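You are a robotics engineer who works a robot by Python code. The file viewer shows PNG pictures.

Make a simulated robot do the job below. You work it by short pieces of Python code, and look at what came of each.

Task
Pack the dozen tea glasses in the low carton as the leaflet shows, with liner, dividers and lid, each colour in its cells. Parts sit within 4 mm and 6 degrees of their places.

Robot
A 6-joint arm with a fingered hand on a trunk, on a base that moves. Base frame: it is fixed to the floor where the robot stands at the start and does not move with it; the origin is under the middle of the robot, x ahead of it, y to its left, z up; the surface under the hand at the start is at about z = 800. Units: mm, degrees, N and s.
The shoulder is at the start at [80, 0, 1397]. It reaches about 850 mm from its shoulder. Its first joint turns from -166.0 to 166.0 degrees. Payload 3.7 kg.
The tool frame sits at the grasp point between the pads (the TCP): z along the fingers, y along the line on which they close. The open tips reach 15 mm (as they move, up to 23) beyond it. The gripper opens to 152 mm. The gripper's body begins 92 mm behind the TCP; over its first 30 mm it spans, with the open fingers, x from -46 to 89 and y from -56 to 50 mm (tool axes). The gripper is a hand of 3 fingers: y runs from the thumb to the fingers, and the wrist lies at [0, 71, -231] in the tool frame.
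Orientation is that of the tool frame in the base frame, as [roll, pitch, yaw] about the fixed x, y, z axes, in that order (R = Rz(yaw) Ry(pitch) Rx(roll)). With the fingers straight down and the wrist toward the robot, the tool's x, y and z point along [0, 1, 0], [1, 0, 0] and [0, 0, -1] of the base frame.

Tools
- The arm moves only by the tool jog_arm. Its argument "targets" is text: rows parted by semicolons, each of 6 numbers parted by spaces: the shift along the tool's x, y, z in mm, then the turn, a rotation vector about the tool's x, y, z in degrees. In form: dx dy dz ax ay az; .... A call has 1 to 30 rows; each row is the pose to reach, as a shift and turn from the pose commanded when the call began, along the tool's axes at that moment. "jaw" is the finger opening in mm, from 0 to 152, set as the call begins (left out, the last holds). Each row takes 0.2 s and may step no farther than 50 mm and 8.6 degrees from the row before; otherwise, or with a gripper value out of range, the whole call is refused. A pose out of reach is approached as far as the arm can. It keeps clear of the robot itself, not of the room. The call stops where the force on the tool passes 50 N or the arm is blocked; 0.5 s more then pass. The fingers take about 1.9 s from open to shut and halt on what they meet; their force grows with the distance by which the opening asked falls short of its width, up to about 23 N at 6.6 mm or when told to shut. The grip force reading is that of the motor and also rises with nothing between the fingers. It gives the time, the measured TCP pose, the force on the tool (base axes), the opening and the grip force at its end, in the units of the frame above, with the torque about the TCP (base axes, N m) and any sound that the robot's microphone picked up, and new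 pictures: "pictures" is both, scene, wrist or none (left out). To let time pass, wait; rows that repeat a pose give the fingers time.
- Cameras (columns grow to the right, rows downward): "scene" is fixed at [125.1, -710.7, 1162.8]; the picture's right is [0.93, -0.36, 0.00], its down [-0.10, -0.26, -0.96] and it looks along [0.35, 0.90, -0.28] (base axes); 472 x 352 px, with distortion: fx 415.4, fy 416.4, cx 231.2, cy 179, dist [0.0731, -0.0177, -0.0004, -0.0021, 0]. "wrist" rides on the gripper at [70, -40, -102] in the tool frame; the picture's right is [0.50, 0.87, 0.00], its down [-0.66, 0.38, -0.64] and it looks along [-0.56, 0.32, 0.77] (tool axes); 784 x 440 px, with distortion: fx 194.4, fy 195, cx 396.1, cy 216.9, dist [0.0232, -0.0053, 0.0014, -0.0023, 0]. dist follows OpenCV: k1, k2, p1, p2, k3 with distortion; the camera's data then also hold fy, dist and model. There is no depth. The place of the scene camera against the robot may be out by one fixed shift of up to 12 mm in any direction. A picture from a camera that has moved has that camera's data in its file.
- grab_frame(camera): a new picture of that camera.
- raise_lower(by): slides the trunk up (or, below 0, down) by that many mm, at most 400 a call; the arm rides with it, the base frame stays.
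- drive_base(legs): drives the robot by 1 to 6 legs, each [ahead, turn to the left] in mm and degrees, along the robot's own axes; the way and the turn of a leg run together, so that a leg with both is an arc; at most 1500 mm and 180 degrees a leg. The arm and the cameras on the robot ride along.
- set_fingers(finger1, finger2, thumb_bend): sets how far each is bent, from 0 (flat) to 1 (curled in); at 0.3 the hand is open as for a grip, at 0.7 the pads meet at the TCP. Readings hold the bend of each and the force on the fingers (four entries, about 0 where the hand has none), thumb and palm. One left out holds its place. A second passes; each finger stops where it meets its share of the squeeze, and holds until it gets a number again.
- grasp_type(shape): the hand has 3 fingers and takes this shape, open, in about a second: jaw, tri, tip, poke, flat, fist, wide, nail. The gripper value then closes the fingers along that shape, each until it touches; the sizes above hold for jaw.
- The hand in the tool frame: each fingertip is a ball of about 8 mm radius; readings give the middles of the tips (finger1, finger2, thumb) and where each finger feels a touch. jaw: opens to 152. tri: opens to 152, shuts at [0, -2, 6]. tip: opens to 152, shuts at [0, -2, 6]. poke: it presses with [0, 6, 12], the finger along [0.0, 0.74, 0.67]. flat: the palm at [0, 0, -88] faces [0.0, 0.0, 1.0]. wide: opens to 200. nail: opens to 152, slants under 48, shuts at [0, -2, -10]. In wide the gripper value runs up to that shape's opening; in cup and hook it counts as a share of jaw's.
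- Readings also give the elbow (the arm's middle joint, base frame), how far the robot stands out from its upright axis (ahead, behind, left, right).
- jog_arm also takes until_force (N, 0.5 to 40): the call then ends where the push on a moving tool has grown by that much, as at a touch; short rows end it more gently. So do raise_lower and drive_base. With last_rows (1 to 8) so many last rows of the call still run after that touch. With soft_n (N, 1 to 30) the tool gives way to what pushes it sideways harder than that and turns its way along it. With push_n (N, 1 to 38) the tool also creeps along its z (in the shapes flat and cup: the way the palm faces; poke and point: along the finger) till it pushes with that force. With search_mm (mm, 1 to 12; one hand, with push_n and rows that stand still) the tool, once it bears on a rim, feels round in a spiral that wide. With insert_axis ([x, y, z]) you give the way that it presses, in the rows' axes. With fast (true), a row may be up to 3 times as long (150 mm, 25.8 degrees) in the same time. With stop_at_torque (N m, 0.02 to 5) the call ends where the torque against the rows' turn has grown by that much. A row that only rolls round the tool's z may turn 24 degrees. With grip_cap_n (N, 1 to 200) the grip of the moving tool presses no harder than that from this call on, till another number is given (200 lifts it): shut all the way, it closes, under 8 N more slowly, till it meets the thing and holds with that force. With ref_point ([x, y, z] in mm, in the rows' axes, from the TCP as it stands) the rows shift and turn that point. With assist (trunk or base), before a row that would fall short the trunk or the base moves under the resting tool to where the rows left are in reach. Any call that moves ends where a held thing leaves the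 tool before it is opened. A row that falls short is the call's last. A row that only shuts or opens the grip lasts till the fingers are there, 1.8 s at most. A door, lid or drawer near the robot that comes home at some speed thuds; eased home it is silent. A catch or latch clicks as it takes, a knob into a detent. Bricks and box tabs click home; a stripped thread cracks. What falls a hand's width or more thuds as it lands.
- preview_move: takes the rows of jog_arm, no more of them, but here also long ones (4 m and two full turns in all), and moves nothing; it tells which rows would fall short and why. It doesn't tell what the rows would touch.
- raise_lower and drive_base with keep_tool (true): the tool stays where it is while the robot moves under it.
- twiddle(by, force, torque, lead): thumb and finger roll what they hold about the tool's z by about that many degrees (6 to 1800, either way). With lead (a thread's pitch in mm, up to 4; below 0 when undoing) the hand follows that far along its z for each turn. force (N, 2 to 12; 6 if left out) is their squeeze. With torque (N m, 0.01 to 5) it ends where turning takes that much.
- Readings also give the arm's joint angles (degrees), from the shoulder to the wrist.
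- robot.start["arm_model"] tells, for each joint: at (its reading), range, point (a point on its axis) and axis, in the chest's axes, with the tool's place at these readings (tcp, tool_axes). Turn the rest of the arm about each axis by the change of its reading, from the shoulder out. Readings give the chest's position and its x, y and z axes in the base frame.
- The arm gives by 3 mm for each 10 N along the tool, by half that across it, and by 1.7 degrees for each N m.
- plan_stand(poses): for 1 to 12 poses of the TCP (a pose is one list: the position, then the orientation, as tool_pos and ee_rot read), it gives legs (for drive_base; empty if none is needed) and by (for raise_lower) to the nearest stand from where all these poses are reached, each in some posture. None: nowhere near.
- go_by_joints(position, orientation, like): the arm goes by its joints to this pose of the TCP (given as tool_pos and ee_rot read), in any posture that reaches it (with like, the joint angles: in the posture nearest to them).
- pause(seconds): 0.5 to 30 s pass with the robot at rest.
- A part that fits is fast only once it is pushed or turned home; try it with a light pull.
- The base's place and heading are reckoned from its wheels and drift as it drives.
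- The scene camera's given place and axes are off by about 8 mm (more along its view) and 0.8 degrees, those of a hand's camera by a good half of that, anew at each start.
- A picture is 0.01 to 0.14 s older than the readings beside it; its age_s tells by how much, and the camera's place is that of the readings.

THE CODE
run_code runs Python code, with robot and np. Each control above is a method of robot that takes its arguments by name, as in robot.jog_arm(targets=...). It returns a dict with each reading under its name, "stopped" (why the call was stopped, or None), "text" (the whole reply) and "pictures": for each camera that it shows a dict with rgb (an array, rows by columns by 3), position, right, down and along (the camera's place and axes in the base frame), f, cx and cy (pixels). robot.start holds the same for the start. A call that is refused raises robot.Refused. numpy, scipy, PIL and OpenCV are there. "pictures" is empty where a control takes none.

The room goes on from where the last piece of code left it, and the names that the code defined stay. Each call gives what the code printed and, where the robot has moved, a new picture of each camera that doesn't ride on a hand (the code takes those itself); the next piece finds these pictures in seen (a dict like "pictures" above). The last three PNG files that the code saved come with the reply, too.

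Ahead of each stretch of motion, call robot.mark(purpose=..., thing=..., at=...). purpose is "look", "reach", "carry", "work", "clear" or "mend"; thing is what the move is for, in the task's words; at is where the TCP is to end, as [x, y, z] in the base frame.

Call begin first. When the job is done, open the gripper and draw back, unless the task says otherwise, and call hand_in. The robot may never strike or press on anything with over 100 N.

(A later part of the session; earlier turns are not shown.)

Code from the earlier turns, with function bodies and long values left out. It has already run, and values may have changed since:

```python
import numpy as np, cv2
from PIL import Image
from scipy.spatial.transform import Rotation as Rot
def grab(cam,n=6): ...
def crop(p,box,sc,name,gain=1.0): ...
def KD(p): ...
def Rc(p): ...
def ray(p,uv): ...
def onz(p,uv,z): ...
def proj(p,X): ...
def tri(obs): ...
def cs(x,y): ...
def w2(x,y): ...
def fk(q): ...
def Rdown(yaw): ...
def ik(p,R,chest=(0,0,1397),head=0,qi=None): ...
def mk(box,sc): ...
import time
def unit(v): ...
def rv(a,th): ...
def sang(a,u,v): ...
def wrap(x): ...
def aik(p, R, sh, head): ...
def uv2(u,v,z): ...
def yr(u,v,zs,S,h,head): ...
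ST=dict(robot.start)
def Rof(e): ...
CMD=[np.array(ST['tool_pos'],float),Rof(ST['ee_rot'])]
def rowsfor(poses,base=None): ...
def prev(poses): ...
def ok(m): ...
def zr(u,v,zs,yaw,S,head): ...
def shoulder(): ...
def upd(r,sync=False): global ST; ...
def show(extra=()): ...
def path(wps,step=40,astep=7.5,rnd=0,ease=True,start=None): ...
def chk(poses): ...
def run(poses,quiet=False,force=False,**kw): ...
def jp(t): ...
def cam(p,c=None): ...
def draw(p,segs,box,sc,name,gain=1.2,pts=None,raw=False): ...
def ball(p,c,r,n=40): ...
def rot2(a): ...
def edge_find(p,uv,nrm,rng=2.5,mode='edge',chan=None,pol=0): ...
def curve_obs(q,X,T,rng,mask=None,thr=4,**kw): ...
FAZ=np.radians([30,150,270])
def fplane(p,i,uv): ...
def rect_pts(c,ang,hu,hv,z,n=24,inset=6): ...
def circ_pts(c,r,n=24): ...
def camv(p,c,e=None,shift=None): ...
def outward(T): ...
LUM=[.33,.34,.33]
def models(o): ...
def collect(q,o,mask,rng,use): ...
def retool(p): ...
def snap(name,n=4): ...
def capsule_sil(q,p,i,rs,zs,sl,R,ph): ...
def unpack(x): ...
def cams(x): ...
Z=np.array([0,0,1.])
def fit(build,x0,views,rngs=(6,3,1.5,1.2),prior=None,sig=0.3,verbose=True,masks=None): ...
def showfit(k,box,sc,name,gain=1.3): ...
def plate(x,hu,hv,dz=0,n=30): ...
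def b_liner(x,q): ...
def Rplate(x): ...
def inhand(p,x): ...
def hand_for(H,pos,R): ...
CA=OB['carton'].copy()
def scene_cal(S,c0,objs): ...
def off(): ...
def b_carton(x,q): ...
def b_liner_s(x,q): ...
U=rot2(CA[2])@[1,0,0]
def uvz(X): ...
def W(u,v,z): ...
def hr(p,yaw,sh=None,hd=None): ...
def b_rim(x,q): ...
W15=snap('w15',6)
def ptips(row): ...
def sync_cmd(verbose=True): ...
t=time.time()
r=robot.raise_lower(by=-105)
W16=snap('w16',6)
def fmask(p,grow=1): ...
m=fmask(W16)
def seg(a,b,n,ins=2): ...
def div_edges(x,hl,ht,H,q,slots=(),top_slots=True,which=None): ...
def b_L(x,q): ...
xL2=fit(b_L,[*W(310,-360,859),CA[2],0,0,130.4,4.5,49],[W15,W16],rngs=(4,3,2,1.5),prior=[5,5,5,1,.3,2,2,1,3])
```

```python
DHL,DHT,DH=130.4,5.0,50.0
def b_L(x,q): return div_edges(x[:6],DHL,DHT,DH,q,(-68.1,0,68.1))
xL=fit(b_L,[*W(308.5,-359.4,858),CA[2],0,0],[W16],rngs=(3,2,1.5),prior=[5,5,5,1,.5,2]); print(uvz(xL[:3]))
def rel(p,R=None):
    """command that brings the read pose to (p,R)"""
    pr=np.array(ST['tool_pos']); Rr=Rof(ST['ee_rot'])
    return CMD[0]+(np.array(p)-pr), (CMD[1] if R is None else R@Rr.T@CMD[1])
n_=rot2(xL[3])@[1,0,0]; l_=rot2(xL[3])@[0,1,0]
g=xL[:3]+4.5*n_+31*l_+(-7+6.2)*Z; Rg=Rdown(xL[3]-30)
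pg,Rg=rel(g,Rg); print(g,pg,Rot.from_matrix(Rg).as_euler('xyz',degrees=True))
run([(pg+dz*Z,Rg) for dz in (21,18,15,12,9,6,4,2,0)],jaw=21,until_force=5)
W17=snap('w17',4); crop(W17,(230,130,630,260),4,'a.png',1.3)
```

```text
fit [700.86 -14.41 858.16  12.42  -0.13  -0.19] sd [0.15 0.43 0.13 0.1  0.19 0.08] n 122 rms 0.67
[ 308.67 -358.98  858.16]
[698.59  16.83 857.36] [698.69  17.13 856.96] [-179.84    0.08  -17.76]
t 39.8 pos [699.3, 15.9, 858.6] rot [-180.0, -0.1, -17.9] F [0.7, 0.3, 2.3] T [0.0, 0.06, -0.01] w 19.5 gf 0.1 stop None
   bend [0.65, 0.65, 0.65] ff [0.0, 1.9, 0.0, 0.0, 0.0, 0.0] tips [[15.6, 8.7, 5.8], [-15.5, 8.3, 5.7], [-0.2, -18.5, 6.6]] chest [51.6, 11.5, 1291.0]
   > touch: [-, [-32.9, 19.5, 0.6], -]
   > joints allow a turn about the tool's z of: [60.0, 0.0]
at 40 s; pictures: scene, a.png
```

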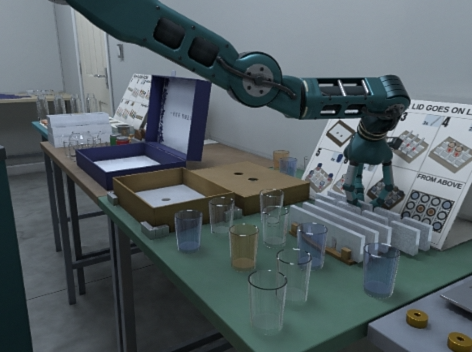

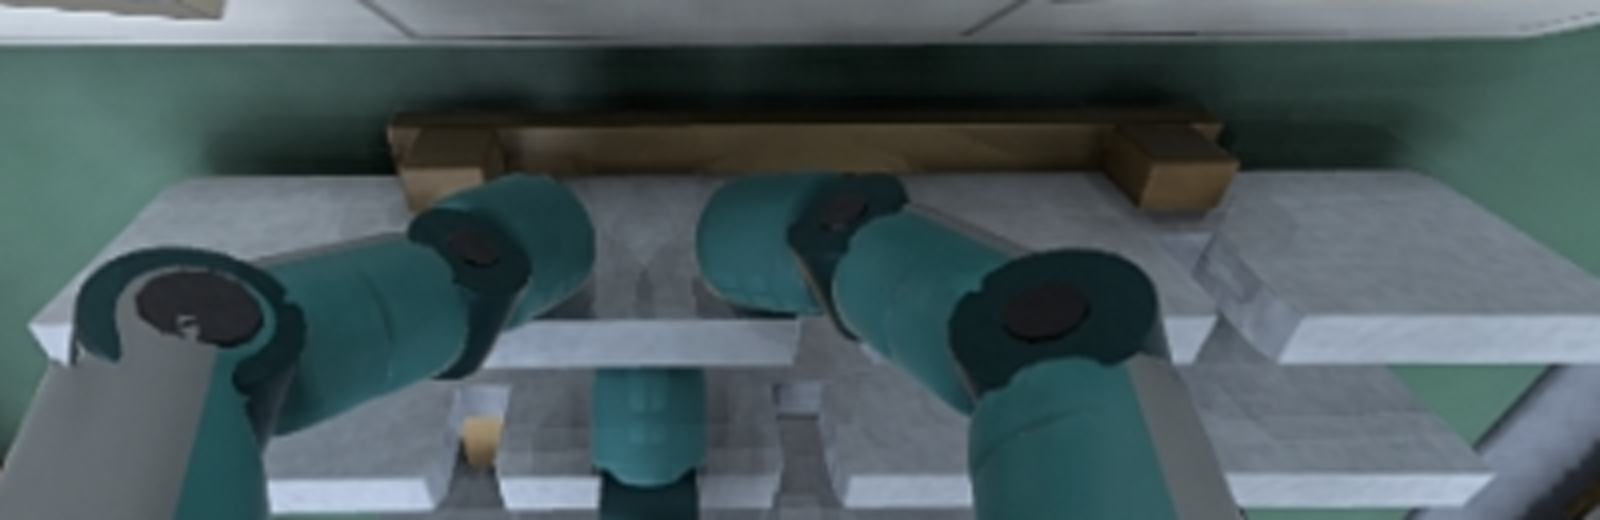

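```python
robot.mark(purpose='work',thing='long divider',at=list(map(float,CMD[0])))
run([(CMD[0],CMD[1])],jaw=11)
W18=snap('w18',4); crop(W18,(230,130,650,260),4,'a.png',1.3)
```

```text
t 40.7 pos [698.8, 15.9, 858.3] rot [179.9, -0.2, -17.8] F [1.0, 0.6, 3.3] T [-0.05, 0.11, 0.05] w 16.3 gf 15.2 stop None
   bend [0.71, 0.66, 0.67] ff [10.1, 19.6, 0.1, 0.1, 7.0, 0.0] tips [[8.3, 5.5, 2.5], [-14.3, 8.0, 4.8], [0.2, -10.1, 2.9]] chest [51.4, 11.5, 1291.0]
   > mean force: [0.24, 0.06, 2.11]
   > touch: [[3.8, 7.7, 7.2], [-10.7, 6.4, 5.0], [-5.2, -6.2, 3.0]]
   > joints allow a turn about the tool's z of: [60.0, 0.0]
at 41 s; pictures: scene, a.png
```

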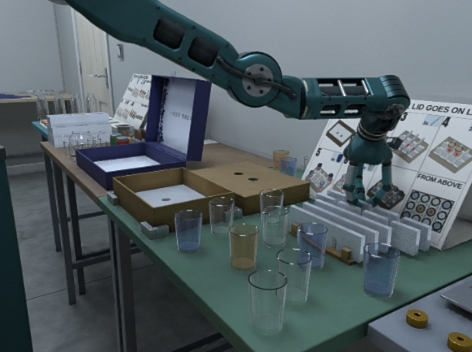

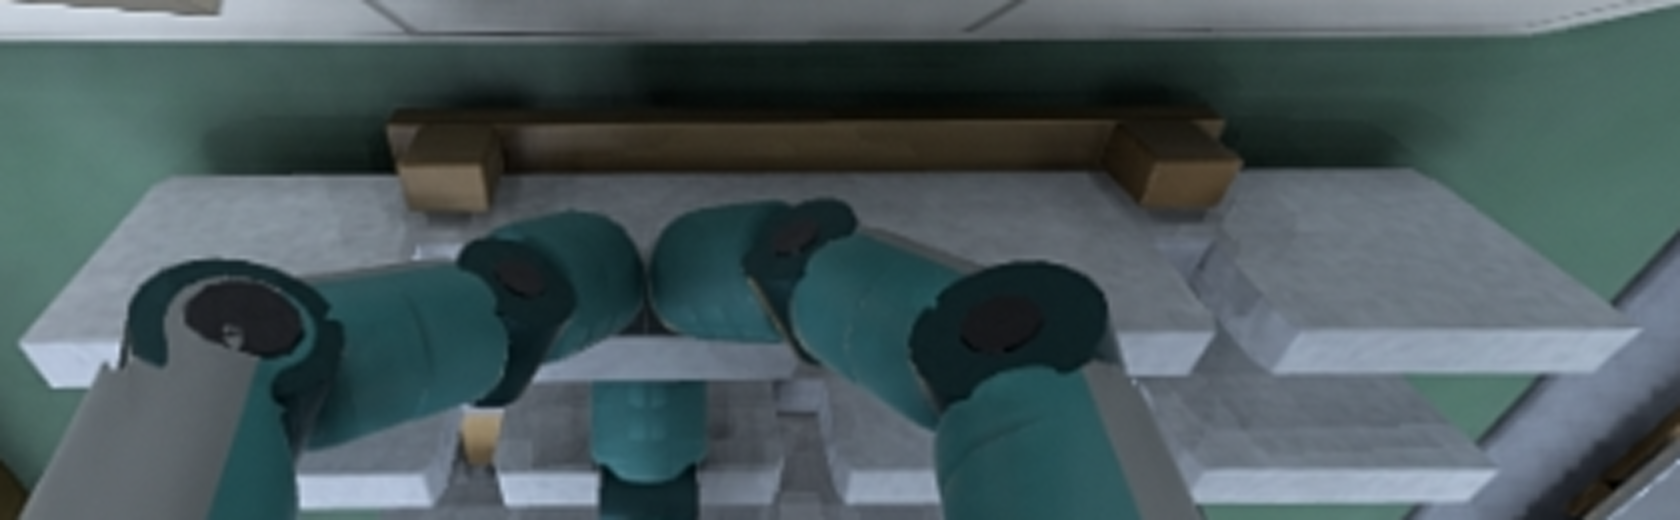

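```python
robot.mark(purpose='carry',thing='long divider',at=list(map(float,W(38,31,866))))
p0=CMD[0].copy()
run([(p0+dz*Z,CMD[1]) for dz in (2,6,11,14)])
W19=snap('w19',4)
x0=xL.copy(); x0[2]+=13; x0[:3]-=1.5*U
xL1=fit(b_L,x0,[W19],rngs=(5,3,2,1.5),prior=[5,5,5,2,3,6]); print(uvz(xL1[:3]),inhand(W19,xL1))
showfit(0,(210,120,680,260),3,'a.png')
```

```text
t 41.8 pos [699.6, 15.2, 870.8] rot [179.9, -0.2, -17.8] F [0.2, 0.3, 0.1] T [-0.02, 0.0, -0.01] w 15.9 gf 10.0 stop None
   bend [0.71, 0.66, 0.67] ff [6.8, 11.3, 0.0, 0.0, 4.1, 0.1] tips [[8.3, 5.5, 2.5], [-14.8, 7.8, 6.5], [0.2, -10.1, 2.9]] chest [51.9, 11.4, 1290.9]
   > touch: [[2.4, 7.2, 5.4], [-9.7, 5.7, 5.9], [-5.4, -5.9, 2.7]]
   > joints allow a turn about the tool's z of: [60.0, -10.0]
fit [700.03 -17.71 872.52  12.14   0.04  -3.36] sd [0.13 0.35 0.1  0.09 0.13 0.08] n 118 rms 0.51
[ 307.16 -362.02  872.52] (array([10.47, 31.2 , -1.63]), array([[ 0.87, -0.5 , -0.05],
       [-0.5 , -0.87,  0.03],
       [-0.06, -0.  , -1.  ]]))
at 42 s; pictures: scene, a.png
```

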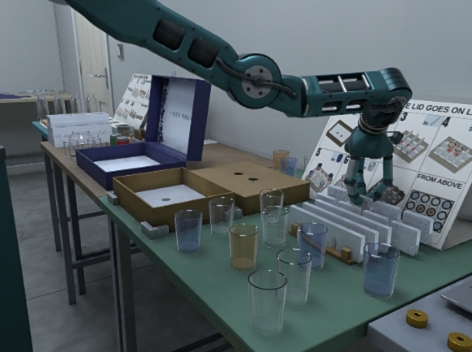

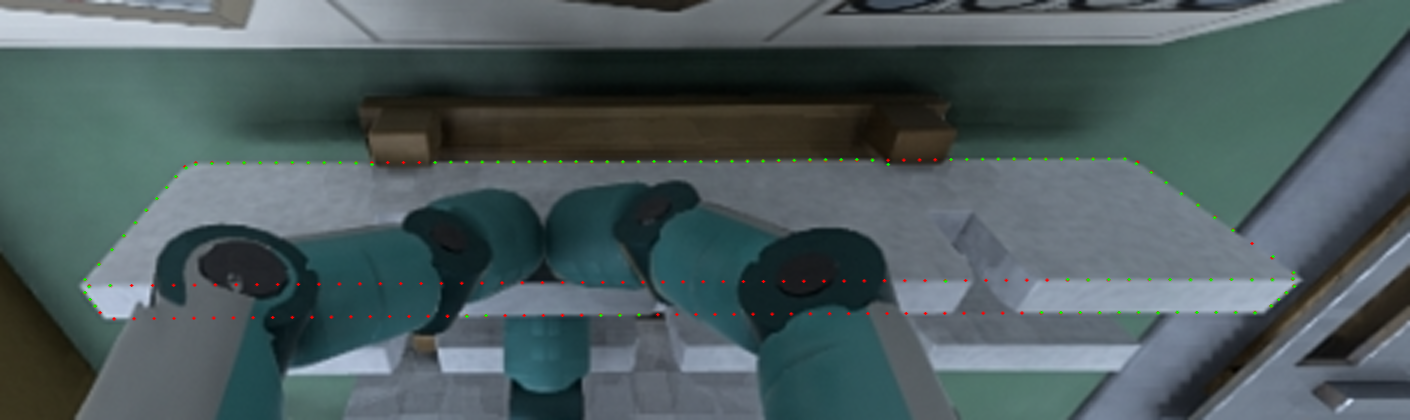

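```python
HD=inhand(W19,xL1)
def pose_from(H,p):
    pl=p['tp']+p['tR']@H[0]; Rl=p['tR']@H[1]; a=np.degrees(np.arctan2(-Rl[0,1],Rl[1,1])); r_=Rot.from_matrix(rot2(a).T@Rl).as_rotvec(degrees=True)
    for _ in range(3):
        a+=r_[2]; r_=Rot.from_matrix(rot2(a).T@Rl).as_rotvec(degrees=True)
    return np.r_[pl,a,r_[:2]]
r=robot.raise_lower(by=76); upd(r); show(); sync_cmd()
W20=snap('w20',4)
xL1=fit(b_L,pose_from(HD,W20),[W20],rngs=(6,3,2,1.5),prior=[5,5,5,2,3,8]); HD=inhand(W20,xL1); print(uvz(xL1[:3]),HD)
showfit(0,(210,120,680,260),3,'a.png')
```

```text
t 43.3 pos [698.8, 17.6, 946.5] rot [179.9, -0.2, -17.8] F [-0.9, 0.4, 0.2] T [-0.01, -0.04, 0.0] w 16.0 gf 10.5 stop None
   bend [0.71, 0.66, 0.67] ff [6.5, 10.7, 0.0, 0.1, 4.7, 0.1] tips [[8.3, 5.5, 2.5], [-14.7, 8.9, 6.2], [0.2, -10.1, 2.9]] chest [51.3, 11.3, 1367.7]
   > touch: [[3.1, 7.5, 7.3], [-9.5, 5.4, 5.1], [-3.9, -6.1, 3.5]]
cmd [699.33  16.75 947.  ] [-179.88    0.08  -17.77] was [698.69  17.13 870.96] [-179.84    0.08  -17.76] read [698.8, 17.6, 946.5] [179.9, -0.2, -17.8]
fit [698.71 -16.33 947.6   10.87   1.54  -5.39] sd [0.14 0.34 0.1  0.09 0.13 0.09] n 121 rms 0.59
[ 306.16 -360.4   947.6 ] (array([10.29, 32.34, -1.01]), array([[ 0.87, -0.48, -0.07],
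       [-0.48, -0.88,  0.07],
       [-0.09, -0.03, -1.  ]]))
at 43 s; pictures: scene, a.png
```

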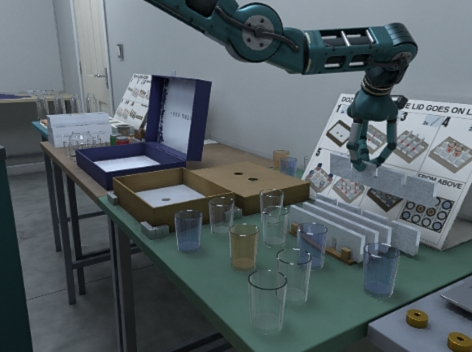

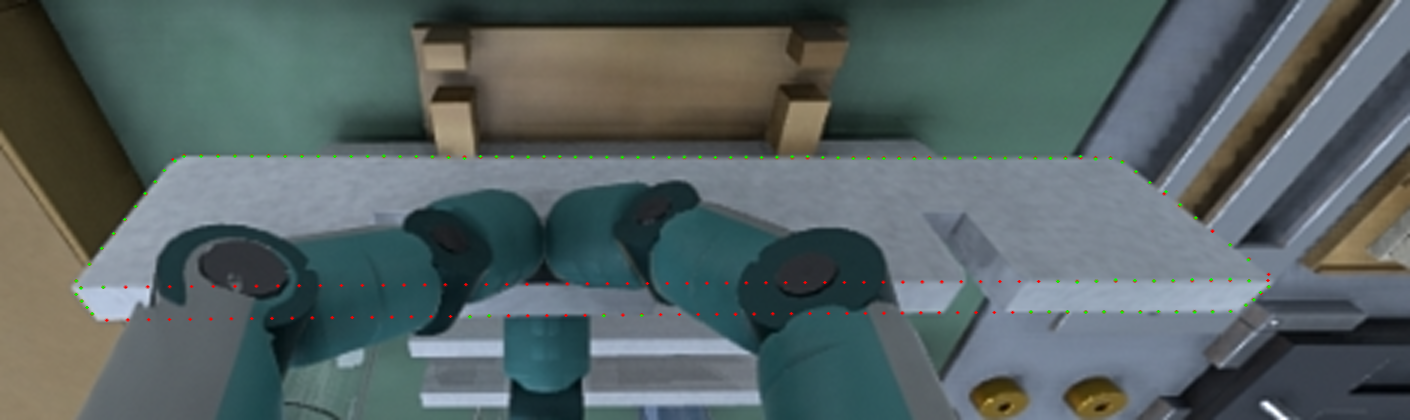

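```python
CA[:6]=[324.6,271.0,12.25,99.0,133.2,864.0]
U=rot2(CA[2])@[1,0,0]; V=rot2(CA[2])@[0,1,0]; C0=np.array([CA[0],CA[1],0]); RC=rot2(CA[2])
a=hand_for(HD,W(60,-35,945),RC); b=hand_for(HD,W(34.1,0,922),RC)
ps=path([a,b],step=35,rnd=30); print(chk(ps))
run(ps)
W21=snap('w21',6)
xL1=fit(b_L,pose_from(HD,W21),[W21],rngs=(6,3,2,1.5),prior=[5,5,5,2,3,8]); HD=inhand(W21,xL1); print(uvz(xL1[:3]),HD)
showfit(0,(210,120,680,260),3,'a.png')
def rimfit(Wv,rngs=(5,3,2,1.5),masks=None):
    def b(x,q): return b_rim(np.r_[x,CA[3],CA[4],3.55],q)
    return fit(b,[CA[0],CA[1],CA[2],CA[5]],[Wv],rngs=rngs,prior=[3,3,.5,2],masks=masks)
def boxmask(p,x,hl,ht,H,grow=2):
    R=Rplate(x); pts=[]
    for sy in np.linspace(-1,1,15):
        pts.append(np.array([[sx*ht,sy*hl,z] for sx in (-1,1) for z in (0,-H)])@R.T+x[:3])
    m=np.zeros(p['img'].shape[:2],np.uint8); q=cam(p)
    for a_,b_ in zip(pts[:-1],pts[1:]):
        uv=proj(q,np.vstack([a_,b_])); uv=uv[uv[:,0]>-5000]
        if len(uv)>2: cv2.fillConvexPoly(m,cv2.convexHull(np.clip(uv,-2000,3000).astype(np.int32)),1)
    return cv2.dilate(m,np.ones((2*grow+1,2*grow+1),np.uint8))>0
xr=rimfit(W21,masks=[fmask(W21)|boxmask(W21,xL1,DHL,DHT,DH)])
showfit(0,(0,0,784,440),2,'b.png')
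```

```text
{'reach': 26.0, 'q6': 11.4, 'q7': 15.0, 'col': 195.2, 'q4': 28.6, 'rho': 313.6}
t 46.6 pos [355.7, 313.4, 920.4] rot [175.9, 3.6, -16.8] F [0.1, 0.5, 0.4] T [-0.01, 0.0, -0.03] w 15.2 gf 10.3 stop None
   bend [0.71, 0.65, 0.67] ff [6.6, 10.7, 0.1, 0.1, 5.6, 0.0] tips [[6.8, 3.8, 1.6], [-14.7, 8.9, 6.2], [0.2, -10.1, 2.9]] chest [51.1, 11.6, 1367.8]
   > touch: [[1.8, 5.1, 4.9], [-10.4, 6.3, 4.7], [-3.7, -4.7, 2.6]]
   > joints allow a turn about the tool's z of: [10.0, -50.0]
fit [355.68 280.48 923.29  12.04  -1.29  -1.31] sd [0.13 0.32 0.1  0.09 0.11 0.08] n 123 rms 0.57
[ 32.38   2.67 923.29] (array([ 9.3 , 31.69, -1.22]), array([[ 0.87, -0.48, -0.09],
       [-0.48, -0.88,  0.06],
       [-0.11, -0.01, -0.99]]))
fit [324.1  271.93  12.13 864.4 ] sd [0.02 0.04 0.01 0.04] n 191 rms 0.61
at 47 s; pictures: scene, a.png, b.png
```

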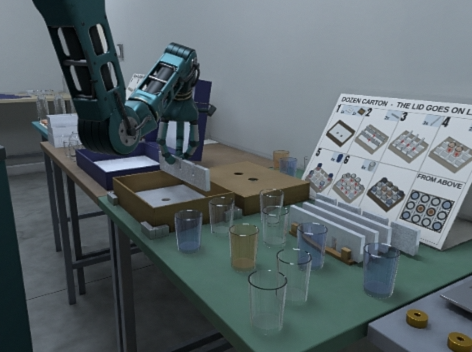

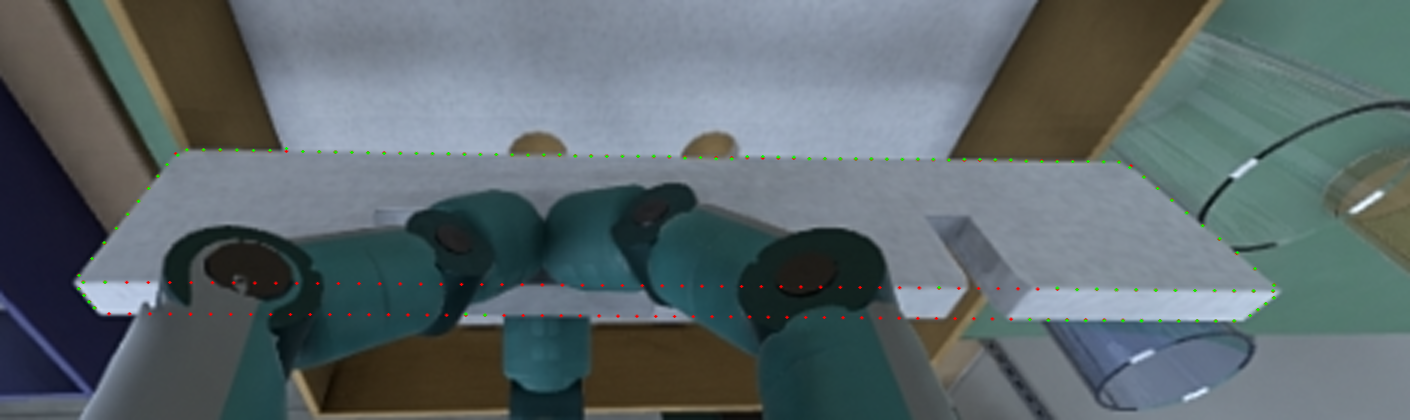

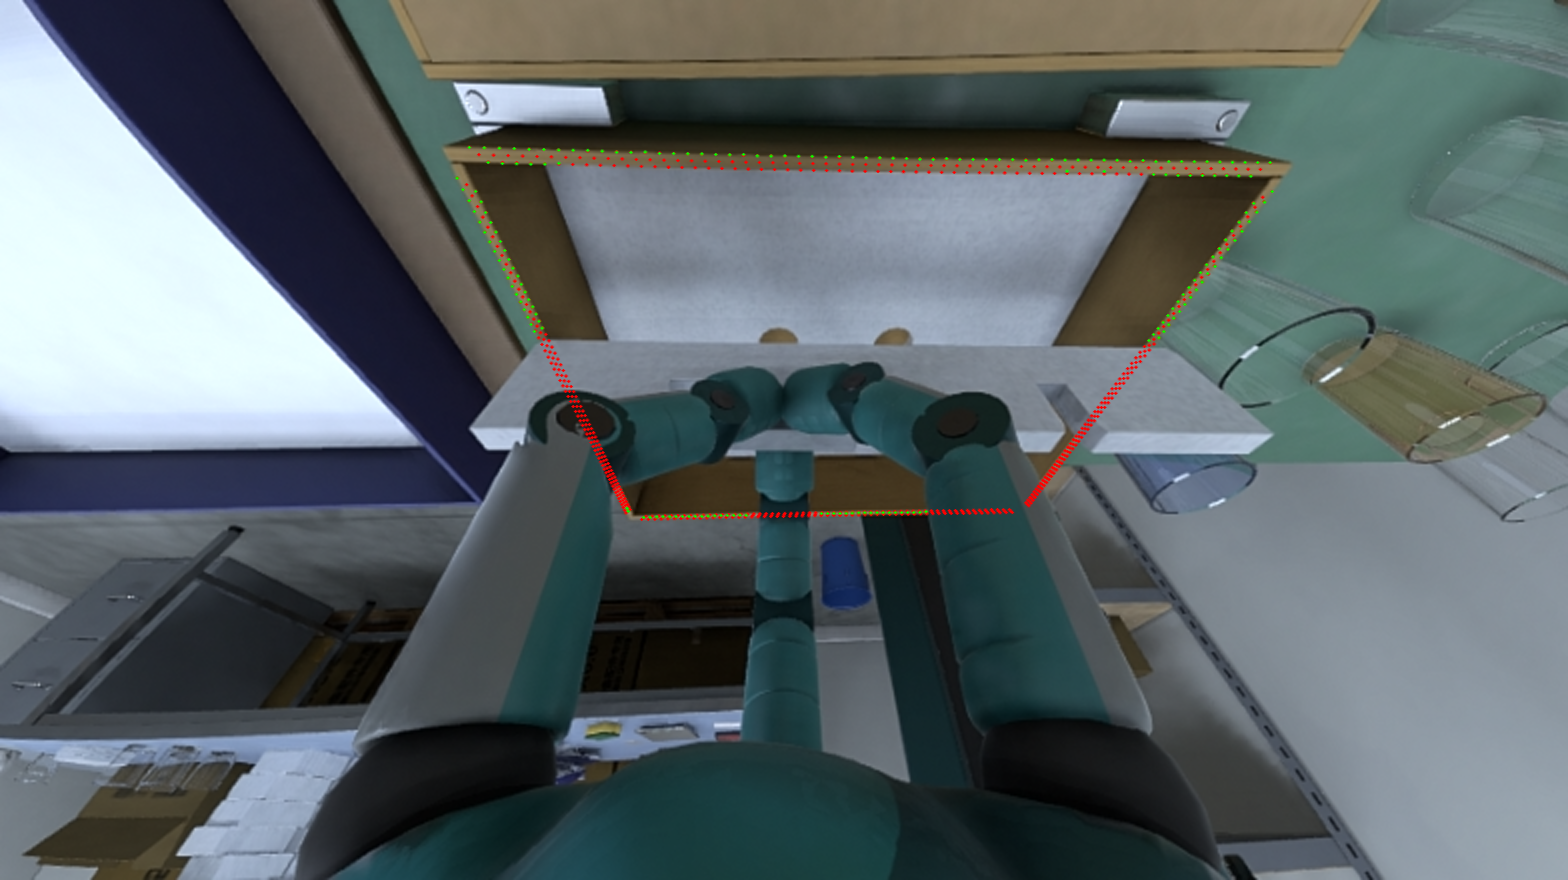

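```python
def target(H,xr,u,v,z,rot=0):
    R=rot2(xr[2]); p=np.array([xr[0],xr[1],z+xr[3]-864.0])+R@[u,v,0]
    return rel(*hand_for(H,p,rot2(xr[2]+rot)))
def incarton(x,xr):
    R=rot2(xr[2]); d=R.T@(x[:3]-[xr[0],xr[1],xr[3]-864.0]); return np.r_[d,x[3]-xr[2],x[4:6]]
print(incarton(xL1,xr))
run([target(HD,xr,34.1,0,z) for z in (921.5,919,916,913,909,903,896,888,880,874,871)],until_force=3)
W22=snap('w22',6)
xL1=fit(b_L,pose_from(HD,W22),[W22],rngs=(4,3,2,1.5),prior=[5,5,5,2,3,8]); HD=inhand(W22,xL1)
showfit(0,(210,120,680,260),3,'a.png')
xr=rimfit(W22,masks=[fmask(W22)|boxmask(W22,xL1,DHL,DHT,DH)]); print(incarton(xL1,xr))
showfit(0,(0,0,784,440),2,'b.png')
```

```text
[ 32.67   1.72 922.89  -0.09  -1.29  -1.31]
t 49.5 pos [359.0, 311.2, 868.8] rot [176.3, 5.5, -16.5] F [0.3, -0.2, 0.1] T [-0.01, -0.03, 0.01] w 15.2 gf 11.2 stop None
   bend [0.71, 0.65, 0.67] ff [6.7, 10.7, 0.1, 0.0, 5.6, 0.0] tips [[6.8, 3.8, 1.6], [-14.7, 8.9, 6.2], [0.2, -10.1, 2.9]] chest [51.1, 11.5, 1367.8]
   > touch: [[2.0, 6.7, 5.3], [-10.0, 6.5, 4.4], [-4.4, -4.5, 3.2]]
   > joints allow a turn about the tool's z of: [10.0, -60.0]
fit [359.21 278.11 871.19  12.28   0.01   0.21] sd [0.14 0.33 0.09 0.1  0.11 0.09] n 124 rms 0.55
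fit [324.92 270.93  12.08 864.46] sd [0.02 0.03 0.01 0.02] n 237 rms 0.78
[ 35.03  -0.16 870.72   0.2    0.01   0.21]
at 50 s; pictures: scene, a.png, b.png
```

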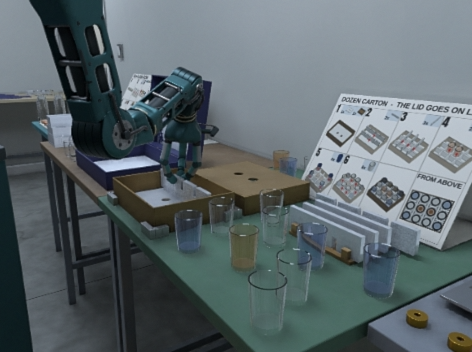

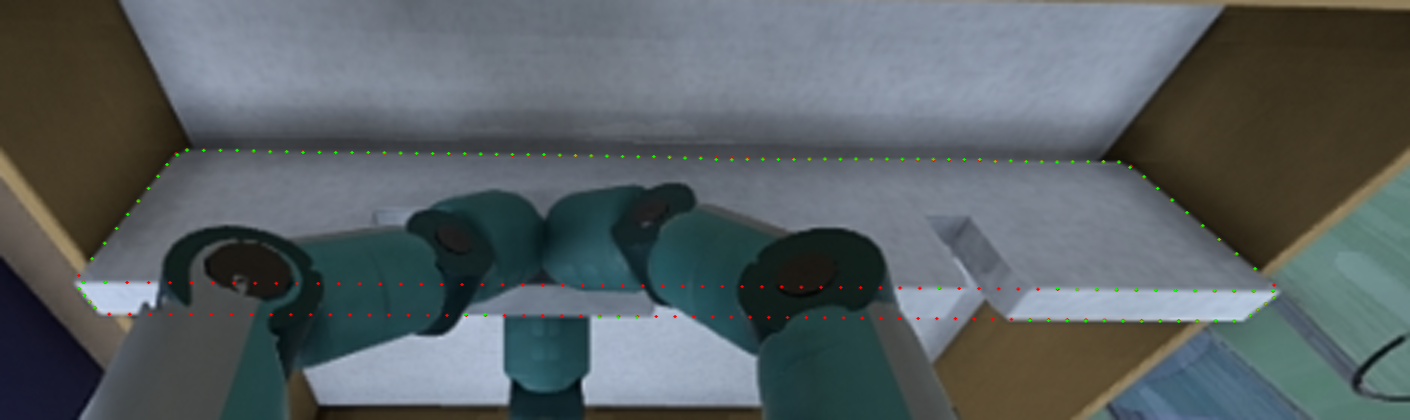

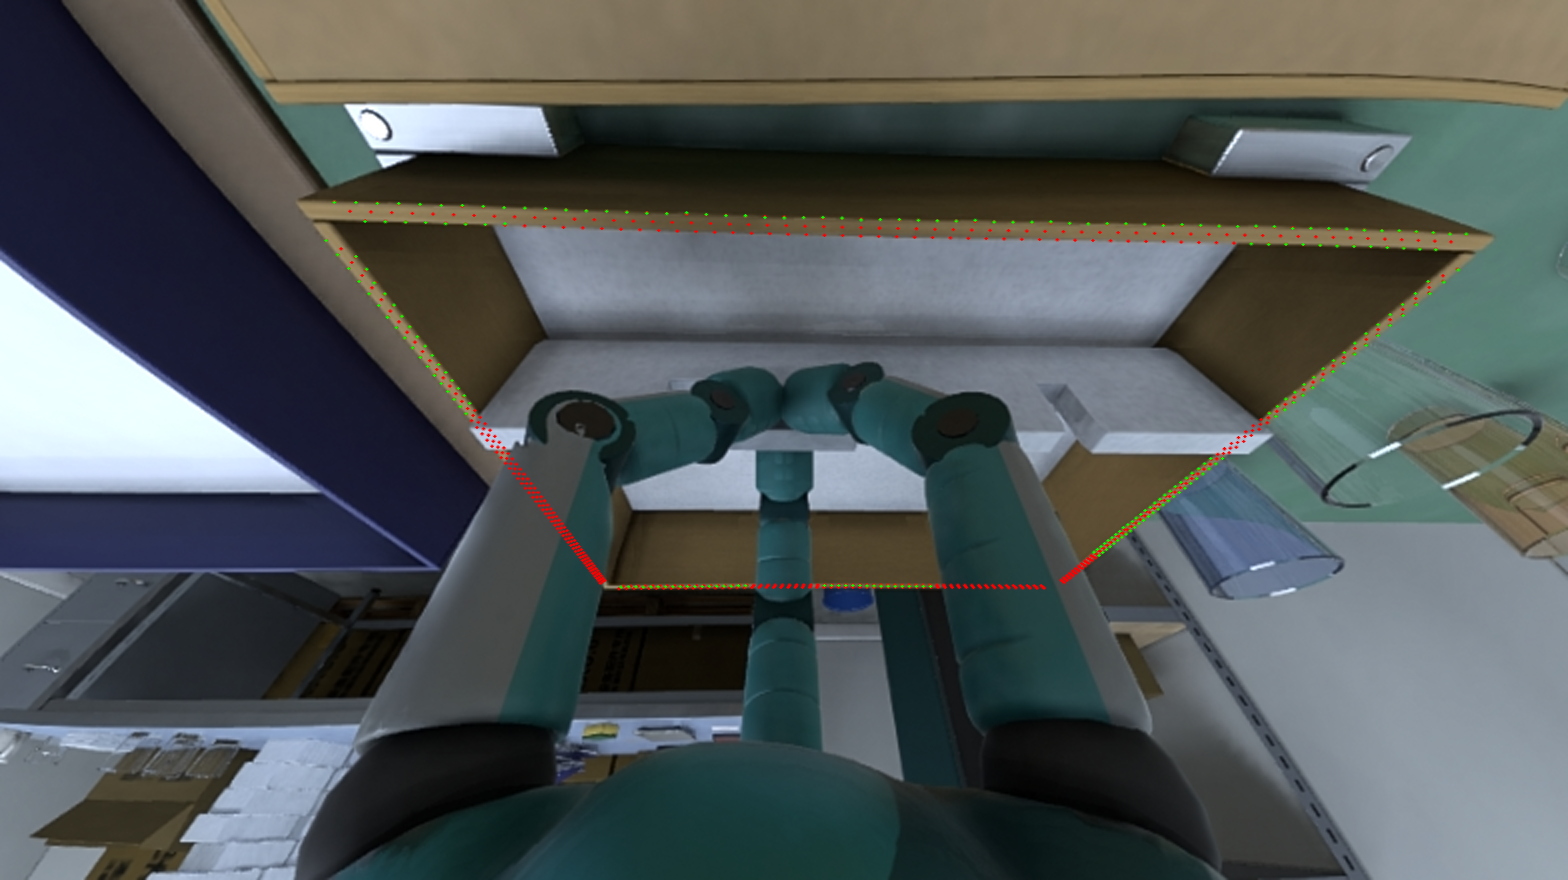

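```python
run([target(HD,xr,34.1,0,z) for z in (869.5,867.5,866,865,864,863.3)],until_force=2.5)
def both(name,H,bfun,dims,rngs=(4,3,2,1.5),x0=None,prior=[5,5,5,2,3,8],pics=True):
    Wv=snap(name,6)
    xd=fit(bfun,pose_from(H,Wv) if x0 is None else x0,[Wv],rngs=rngs,prior=prior)
    if pics: showfit(0,(190,100,700,280),3,'a.png')
    xr=rimfit(Wv,masks=[fmask(Wv)|boxmask(Wv,xd,*dims)]); print('in carton',incarton(xd,xr))
    return Wv,xd,xr
W23,xL1,xr=both('w23',HD,b_L,(DHL,DHT,DH)); HD=inhand(W23,xL1)
```

```text
t 51.6 pos [358.5, 310.0, 862.2] rot [176.3, 5.5, -16.5] F [0.4, 0.0, 0.8] T [0.0, -0.01, 0.0] w 14.9 gf 12.6 stop stopped in row 6: the force on the tool changed by as much as was asked; the commanded pose now lies on the row's line, as far along as the tool got
   bend [0.71, 0.65, 0.67] ff [8.7, 12.6, 0.1, 0.0, 6.6, 0.0] tips [[6.8, 3.8, 1.6], [-14.7, 8.9, 6.2], [0.2, -7.7, 2.9]] chest [51.1, 11.4, 1367.7]
   > touch: [[1.6, 4.8, 5.8], [-9.9, 5.9, 4.5], [-3.1, -4.7, 2.9]]
   > joints allow a turn about the tool's z of: [10.0, -60.0]
   > stopped in row 6: the force on the tool changed by as much as was asked; the commanded pose now lies on the row's line, as far along as the tool got
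fit [355.87 283.35 863.29  14.65  -2.35  -3.  ] sd [0.17 0.41 0.12 0.13 0.14 0.12] n 105 rms 1.27
fit [325.22 270.05  12.06 864.28] sd [0.02 0.03 0.01 0.02] n 253 rms 0.8
in carton [ 32.75   6.6  863.01   2.59  -2.35  -3.  ]
at 52 s; pictures: scene, a.png
```

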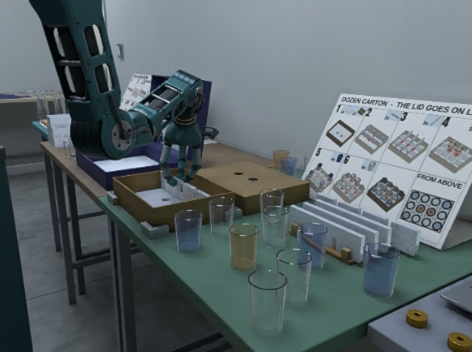

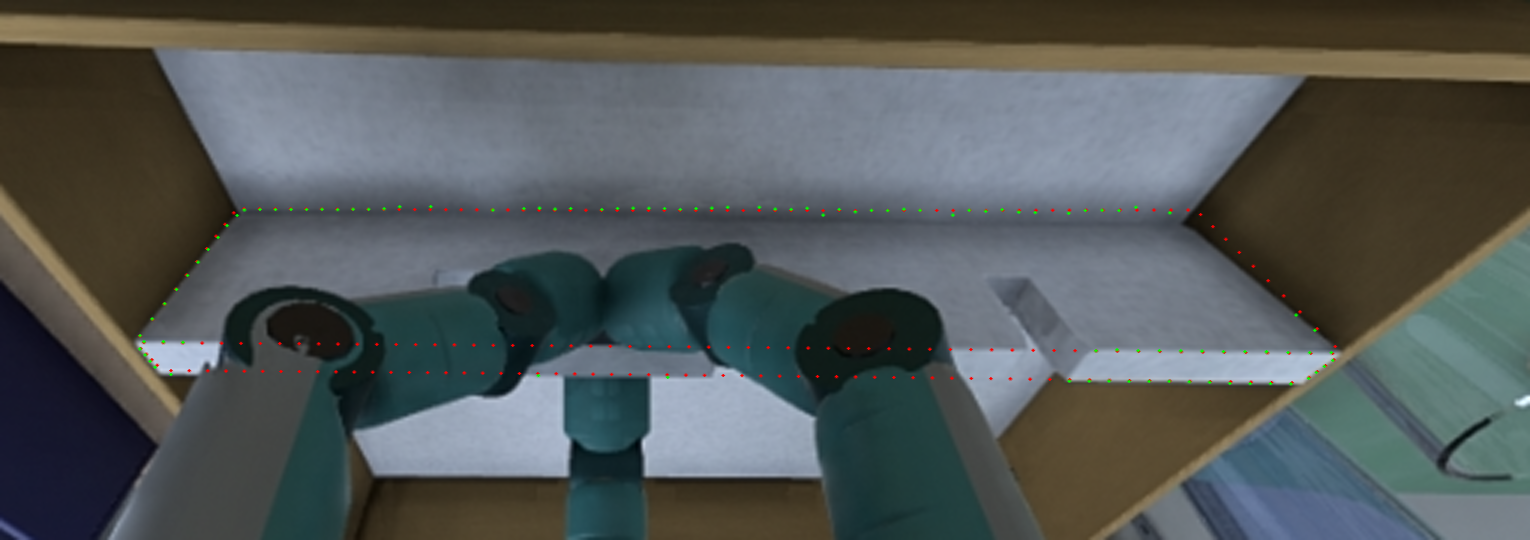

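```python
def b_Ls(x,q): return div_edges(x[:6],DHL,DHT,DH,q,(-68.1,0,68.1),which=('topfront','topback','topend','end'))
xs0=np.r_[np.array([xr[0],xr[1],xr[3]])+rot2(xr[2])@[34.1,0,0],xr[2],0,0]
xL1=fit(b_Ls,xs0,[W23],rngs=(3,2,1.5),prior=[3,3,1,1,.3,2]); print(incarton(xL1,xr))
sync_cmd()
robot.mark(purpose='clear',thing='long divider',at=[358,310,920])
run([(CMD[0],CMD[1])],jaw=29)
W24,xL1,xr=both('w24',None,b_Ls,(DHL,DHT,DH),x0=xL1,prior=[3,3,1,1,.3,2])
```

```text
fit [358.67 276.65 864.71  12.17   0.     0.45] sd [0.23 0.55 0.12 0.18 0.17 0.17] n 65 rms 0.44
[ 34.09  -0.54 864.43   0.1    0.     0.45]
cmd [357.75 310.83 861.75] [176.56   5.37 -16.59] was [358.5 310.  862.2] [176.3   5.5 -16.5] read [358.5, 310.0, 862.2] [176.3, 5.5, -16.5]
t 52.7 pos [358.4, 310.1, 861.9] rot [176.5, 5.5, -16.5] F [-0.4, 0.3, 0.6] T [0.0, 0.02, -0.02] w 28.8 gf 0.0 stop None
   bend [0.62, 0.62, 0.63] ff [0.1, 0.1, 0.1, 0.0, 0.0, 0.0] tips [[20.3, 12.0, 7.6], [-20.3, 12.4, 6.2], [0.3, -22.7, 5.5]] chest [51.1, 11.5, 1367.8]
   > mean force: [0.2, 0.01, 0.31]
   > joints allow a turn about the tool's z of: [10.0, -60.0]
fit [357.65 277.72 864.58  12.    -0.16   0.18] sd [0.25 0.81 0.12 0.24 0.22 0.21] n 67 rms 0.47
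fit [325.02 270.52  12.1  864.13] sd [0.02 0.03 0.01 0.02] n 250 rms 0.82
in carton [ 33.41   0.2  864.45  -0.1   -0.16   0.18]
at 53 s; pictures: scene, a.png
```

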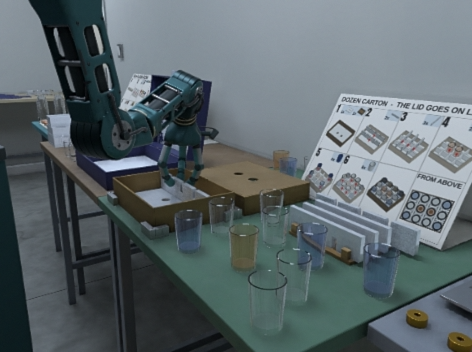

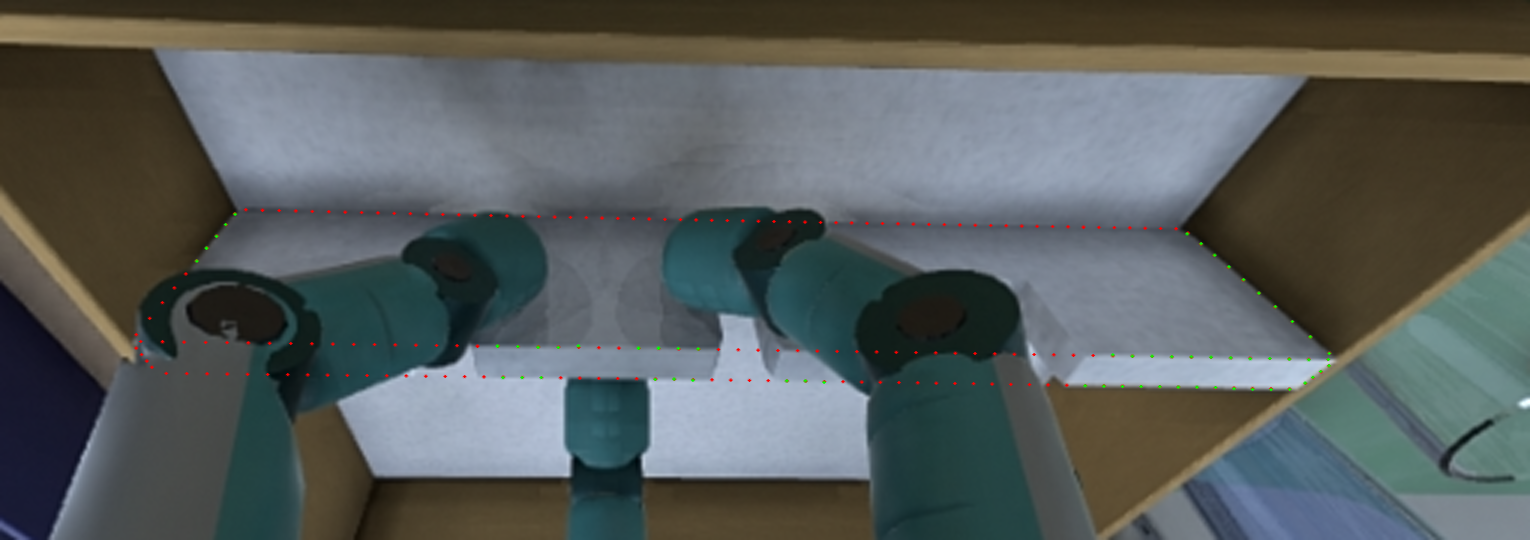

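```python
n_=rot2(12.4)@[1,0,0]; l_=rot2(12.4)@[0,1,0]
pL1=np.array([700.86,-14.41,858.2])-36*n_
p0=CMD[0].copy(); R0c=CMD[1]
run([(p0+dz*Z-0.5*U,R0c) for dz in (3,10,22)],quiet=True)
robot.mark(purpose='reach',thing='long divider',at=list(map(float,pL1+4.5*n_+31*l_)))
hv=pL1+4.5*n_+31*l_
ps=path([(p0+55*Z+10*U,R0c),(hv+57*Z,Rdown(-17.6)),(hv+25*Z,Rdown(-17.6))],step=45,rnd=30); print(chk(ps))
run(ps,jaw=21)
W25=snap('w25',6)
xL=fit(b_L,[*pL1,12.4,0,0],[W25],rngs=(4,3,2,1.5),prior=[5,5,5,1,.5,2]); showfit(0,(210,120,680,260),3,'a.png')
```

```text
{'reach': 20.2, 'q6': 14.8, 'q7': 17.1, 'col': 194.5, 'q4': 32.7, 'rho': 319.8}
t 56.5 pos [661.6, 8.1, 883.2] rot [-180.0, 0.3, -17.5] F [-0.4, 0.9, -0.3] T [-0.01, 0.01, -0.04] w 21.3 gf 0.0 stop None
   bend [0.65, 0.65, 0.65] ff [0.0, 0.0, 0.1, 0.0, 0.0, 0.0] tips [[16.1, 9.5, 6.6], [-16.0, 9.8, 6.4], [0.1, -19.1, 6.9]] chest [51.1, 11.5, 1367.8]
   > joints allow a turn about the tool's z of: [70.0, -20.0]
fit [664.55 -22.78 858.53  12.33  -0.18  -0.22] sd [0.15 0.42 0.14 0.1  0.19 0.08] n 117 rms 0.53
at 57 s; pictures: scene, a.png
```

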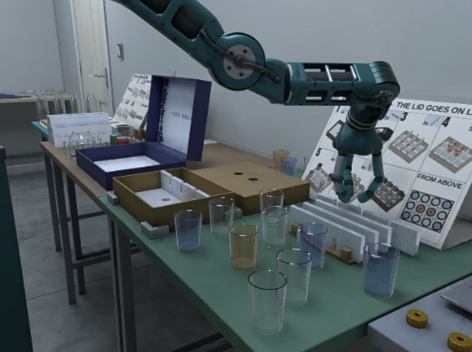

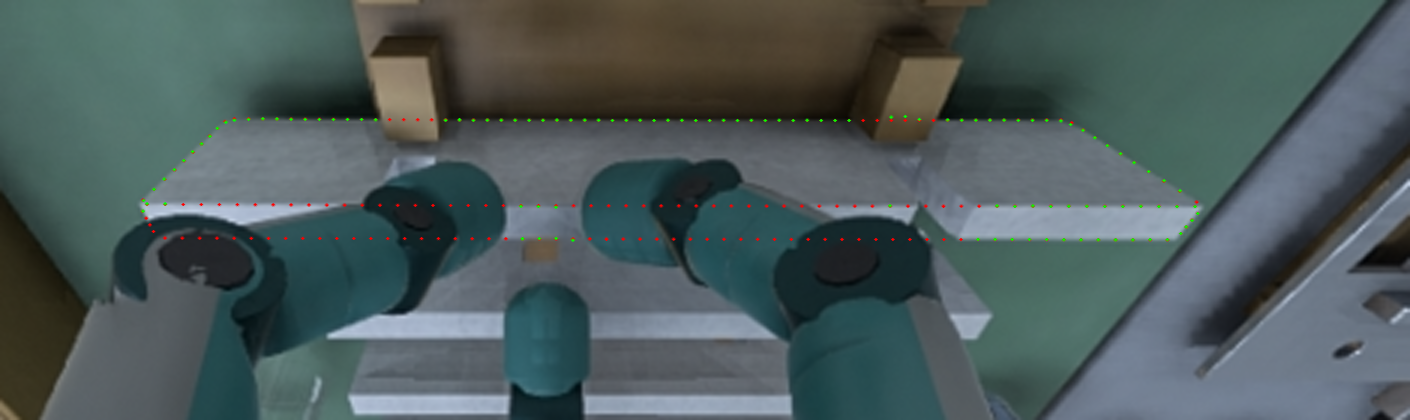

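```python
n_=rot2(xL[3])@[1,0,0]; l_=rot2(xL[3])@[0,1,0]
g=xL[:3]+5.0*n_+31*l_+(-6.7+6.2)*Z
pg,Rg=rel(g,Rdown(xL[3]-30))
run([(pg+dz*Z,Rg) for dz in (21,17,13,9,6,4,2,0)],until_force=6)
robot.mark(purpose='work',thing='long divider',at=list(map(float,CMD[0])))
run([(CMD[0],CMD[1])],jaw=12,grip_cap_n=7)
```

```text
t 58.5 pos [665.0, 9.6, 860.1] rot [-179.9, -0.4, -18.0] F [-0.6, -0.9, -0.6] T [-0.02, 0.01, -0.01] w 21.3 gf 0.0 stop None
   bend [0.65, 0.65, 0.65] ff [0.0, 0.2, 0.0, 0.0, 0.0, 0.0] tips [[16.1, 9.5, 6.6], [-16.0, 9.8, 6.4], [0.1, -19.1, 6.9]] chest [51.2, 11.3, 1367.8]
   > joints allow a turn about the tool's z of: [70.0, 0.0]
t 59.4 pos [664.9, 9.1, 856.0] rot [-179.9, -0.3, -17.9] F [-1.1, -0.1, 0.9] T [-0.01, -0.01, -0.01] w 15.0 gf 6.4 stop None
   bend [0.69, 0.66, 0.67] ff [3.0, 6.1, 0.0, 0.0, 3.0, 0.0] tips [[11.2, 5.9, 4.7], [-14.0, 8.5, 6.1], [0.1, -12.4, 4.3]] chest [51.1, 11.3, 1367.8]
   > mean force: [-0.19, 0.1, 0.29]
   > touch: [[5.1, 9.9, 5.6], [-9.8, 5.5, 6.1], [-6.3, -8.8, 4.7]]
   > joints allow a turn about the tool's z of: [70.0, 0.0]
at 59 s; pictures: scene
```

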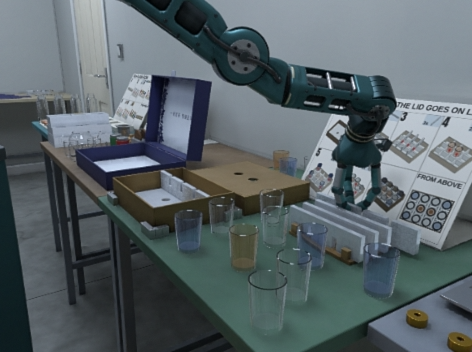

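```python
robot.mark(purpose='carry',thing='long divider',at=list(map(float,W(-30,31,864))))
Wg=dict(tp=np.array(ST['tool_pos']),tR=Rof(ST['ee_rot'])); HD=inhand(Wg,xL)
r=robot.raise_lower(by=88); upd(r); show(); sync_cmd()
W26=snap('w26',4)
xL1=fit(b_L,pose_from(HD,W26),[W26],rngs=(8,5,3,2,1.5),prior=[5,5,5,2,3,8]); HD=inhand(W26,xL1); print(HD)
showfit(0,(210,120,680,260),3,'b.png')
a=hand_for(HD,W(0,-35,945),RC); b=hand_for(HD,W(-34.1,0,924),RC)
ps=path([a,b],step=35,rnd=30); print(chk(ps))
```

```text
t 61.0 pos [664.9, 10.4, 944.7] rot [-179.9, -0.4, -18.1] F [0.0, -0.1, -0.6] T [0.0, -0.02, 0.0] w 15.2 gf 7.1 stop None
   bend [0.69, 0.66, 0.67] ff [3.6, 7.3, 0.1, 0.0, 3.7, 0.0] tips [[11.3, 6.0, 3.4], [-14.0, 8.5, 6.1], [0.1, -12.4, 4.3]] chest [51.3, 11.4, 1457.9]
   > touch: [[5.1, 9.1, 4.3], [-9.2, 4.4, 5.0], [-5.2, -8.9, 4.8]]
cmd [665.     9.67 946.  ] [180.    -0.29 -17.78] was [664.65   9.58 858.03] [-180.     -0.3   -17.77] read [664.9, 10.4, 944.7] [-179.9, -0.4, -18.1]
fit [666.53 -21.68 946.34  12.05  -0.35  -1.89] sd [0.13 0.39 0.11 0.1  0.15 0.09] n 119 rms 0.58
(array([11.52, 29.99, -1.62]), array([[ 0.86, -0.5 , -0.02],
       [-0.5 , -0.86,  0.01],
       [-0.03,  0.  , -1.  ]]))
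{'reach': 20.7, 'q6': 23.7, 'q7': 13.6, 'col': 97.9, 'q4': 29.3, 'rho': 236.9}
at 61 s; pictures: scene, b.png
```

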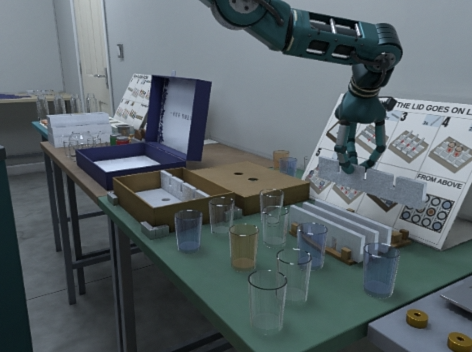

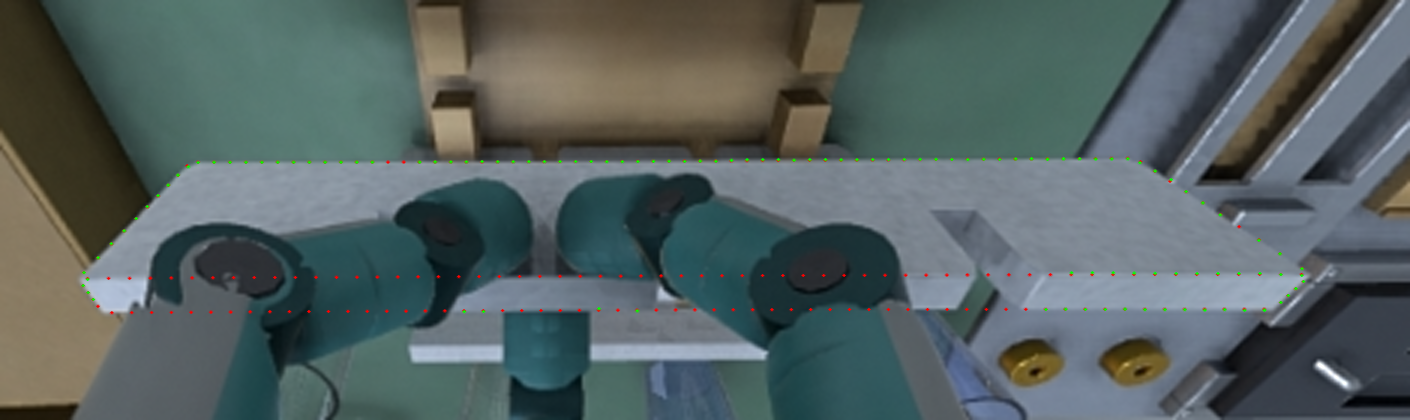

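```python
run(ps)
W27,xL1,xr=both('w27',HD,b_L,(DHL,DHT,DH)); HD=inhand(W27,xL1)
def b_Ltop(x,q): return div_edges(x[:6],DHL,DHT,DH,q,(-68.1,0,68.1),which=('topfront','topback','topend'))
def cartonpose(xr,u,v,z=864.3,rot=0): return np.r_[np.array([xr[0],xr[1],z+xr[3]-864.0])+rot2(xr[2])@[u,v,0],xr[2]+rot,0,0]
xF=fit(b_Ltop,cartonpose(xr,33.5,0),[W27],rngs=(3,2,1.5),prior=[3,3,.3,1,.1,.1]); print('far divider',incarton(xF,xr))
showfit(0,(100,0,700,300),2.6,'b.png')
```

```text
t 64.7 pos [291.4, 294.8, 921.2] rot [179.6, 1.4, -17.9] F [-0.2, -0.2, 0.9] T [0.02, 0.01, 0.01] w 14.6 gf 6.7 stop None
   bend [0.68, 0.66, 0.67] ff [3.6, 7.5, 0.1, 0.0, 4.0, 0.0] tips [[11.9, 6.2, 4.7], [-14.0, 8.5, 6.1], [0.1, -12.4, 4.3]] chest [51.0, 11.6, 1457.9]
   > touch: [[5.2, 8.8, 5.1], [-8.6, 5.1, 6.0], [-5.0, -8.6, 5.6]]
   > joints allow a turn about the tool's z of: [10.0, -80.0]
fit [293.44 263.04 921.6   12.52   1.3    0.61] sd [0.14 0.38 0.09 0.1  0.14 0.08] n 118 rms 0.56
fit [325.41 270.66  12.23 863.85] sd [0.12 0.04 0.04 0.03] n 146 rms 0.5
in carton [-32.86  -0.68 921.76   0.29   1.3    0.61]
fit [358.08 277.31 864.11  11.93  -0.04  -0.03] sd [0.05 0.19 0.1  0.02 0.1  0.1 ] n 104 rms 0.99
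far divider [ 33.34  -0.42 864.26  -0.3   -0.04  -0.03]
at 65 s; pictures: scene, a.png, b.png
```

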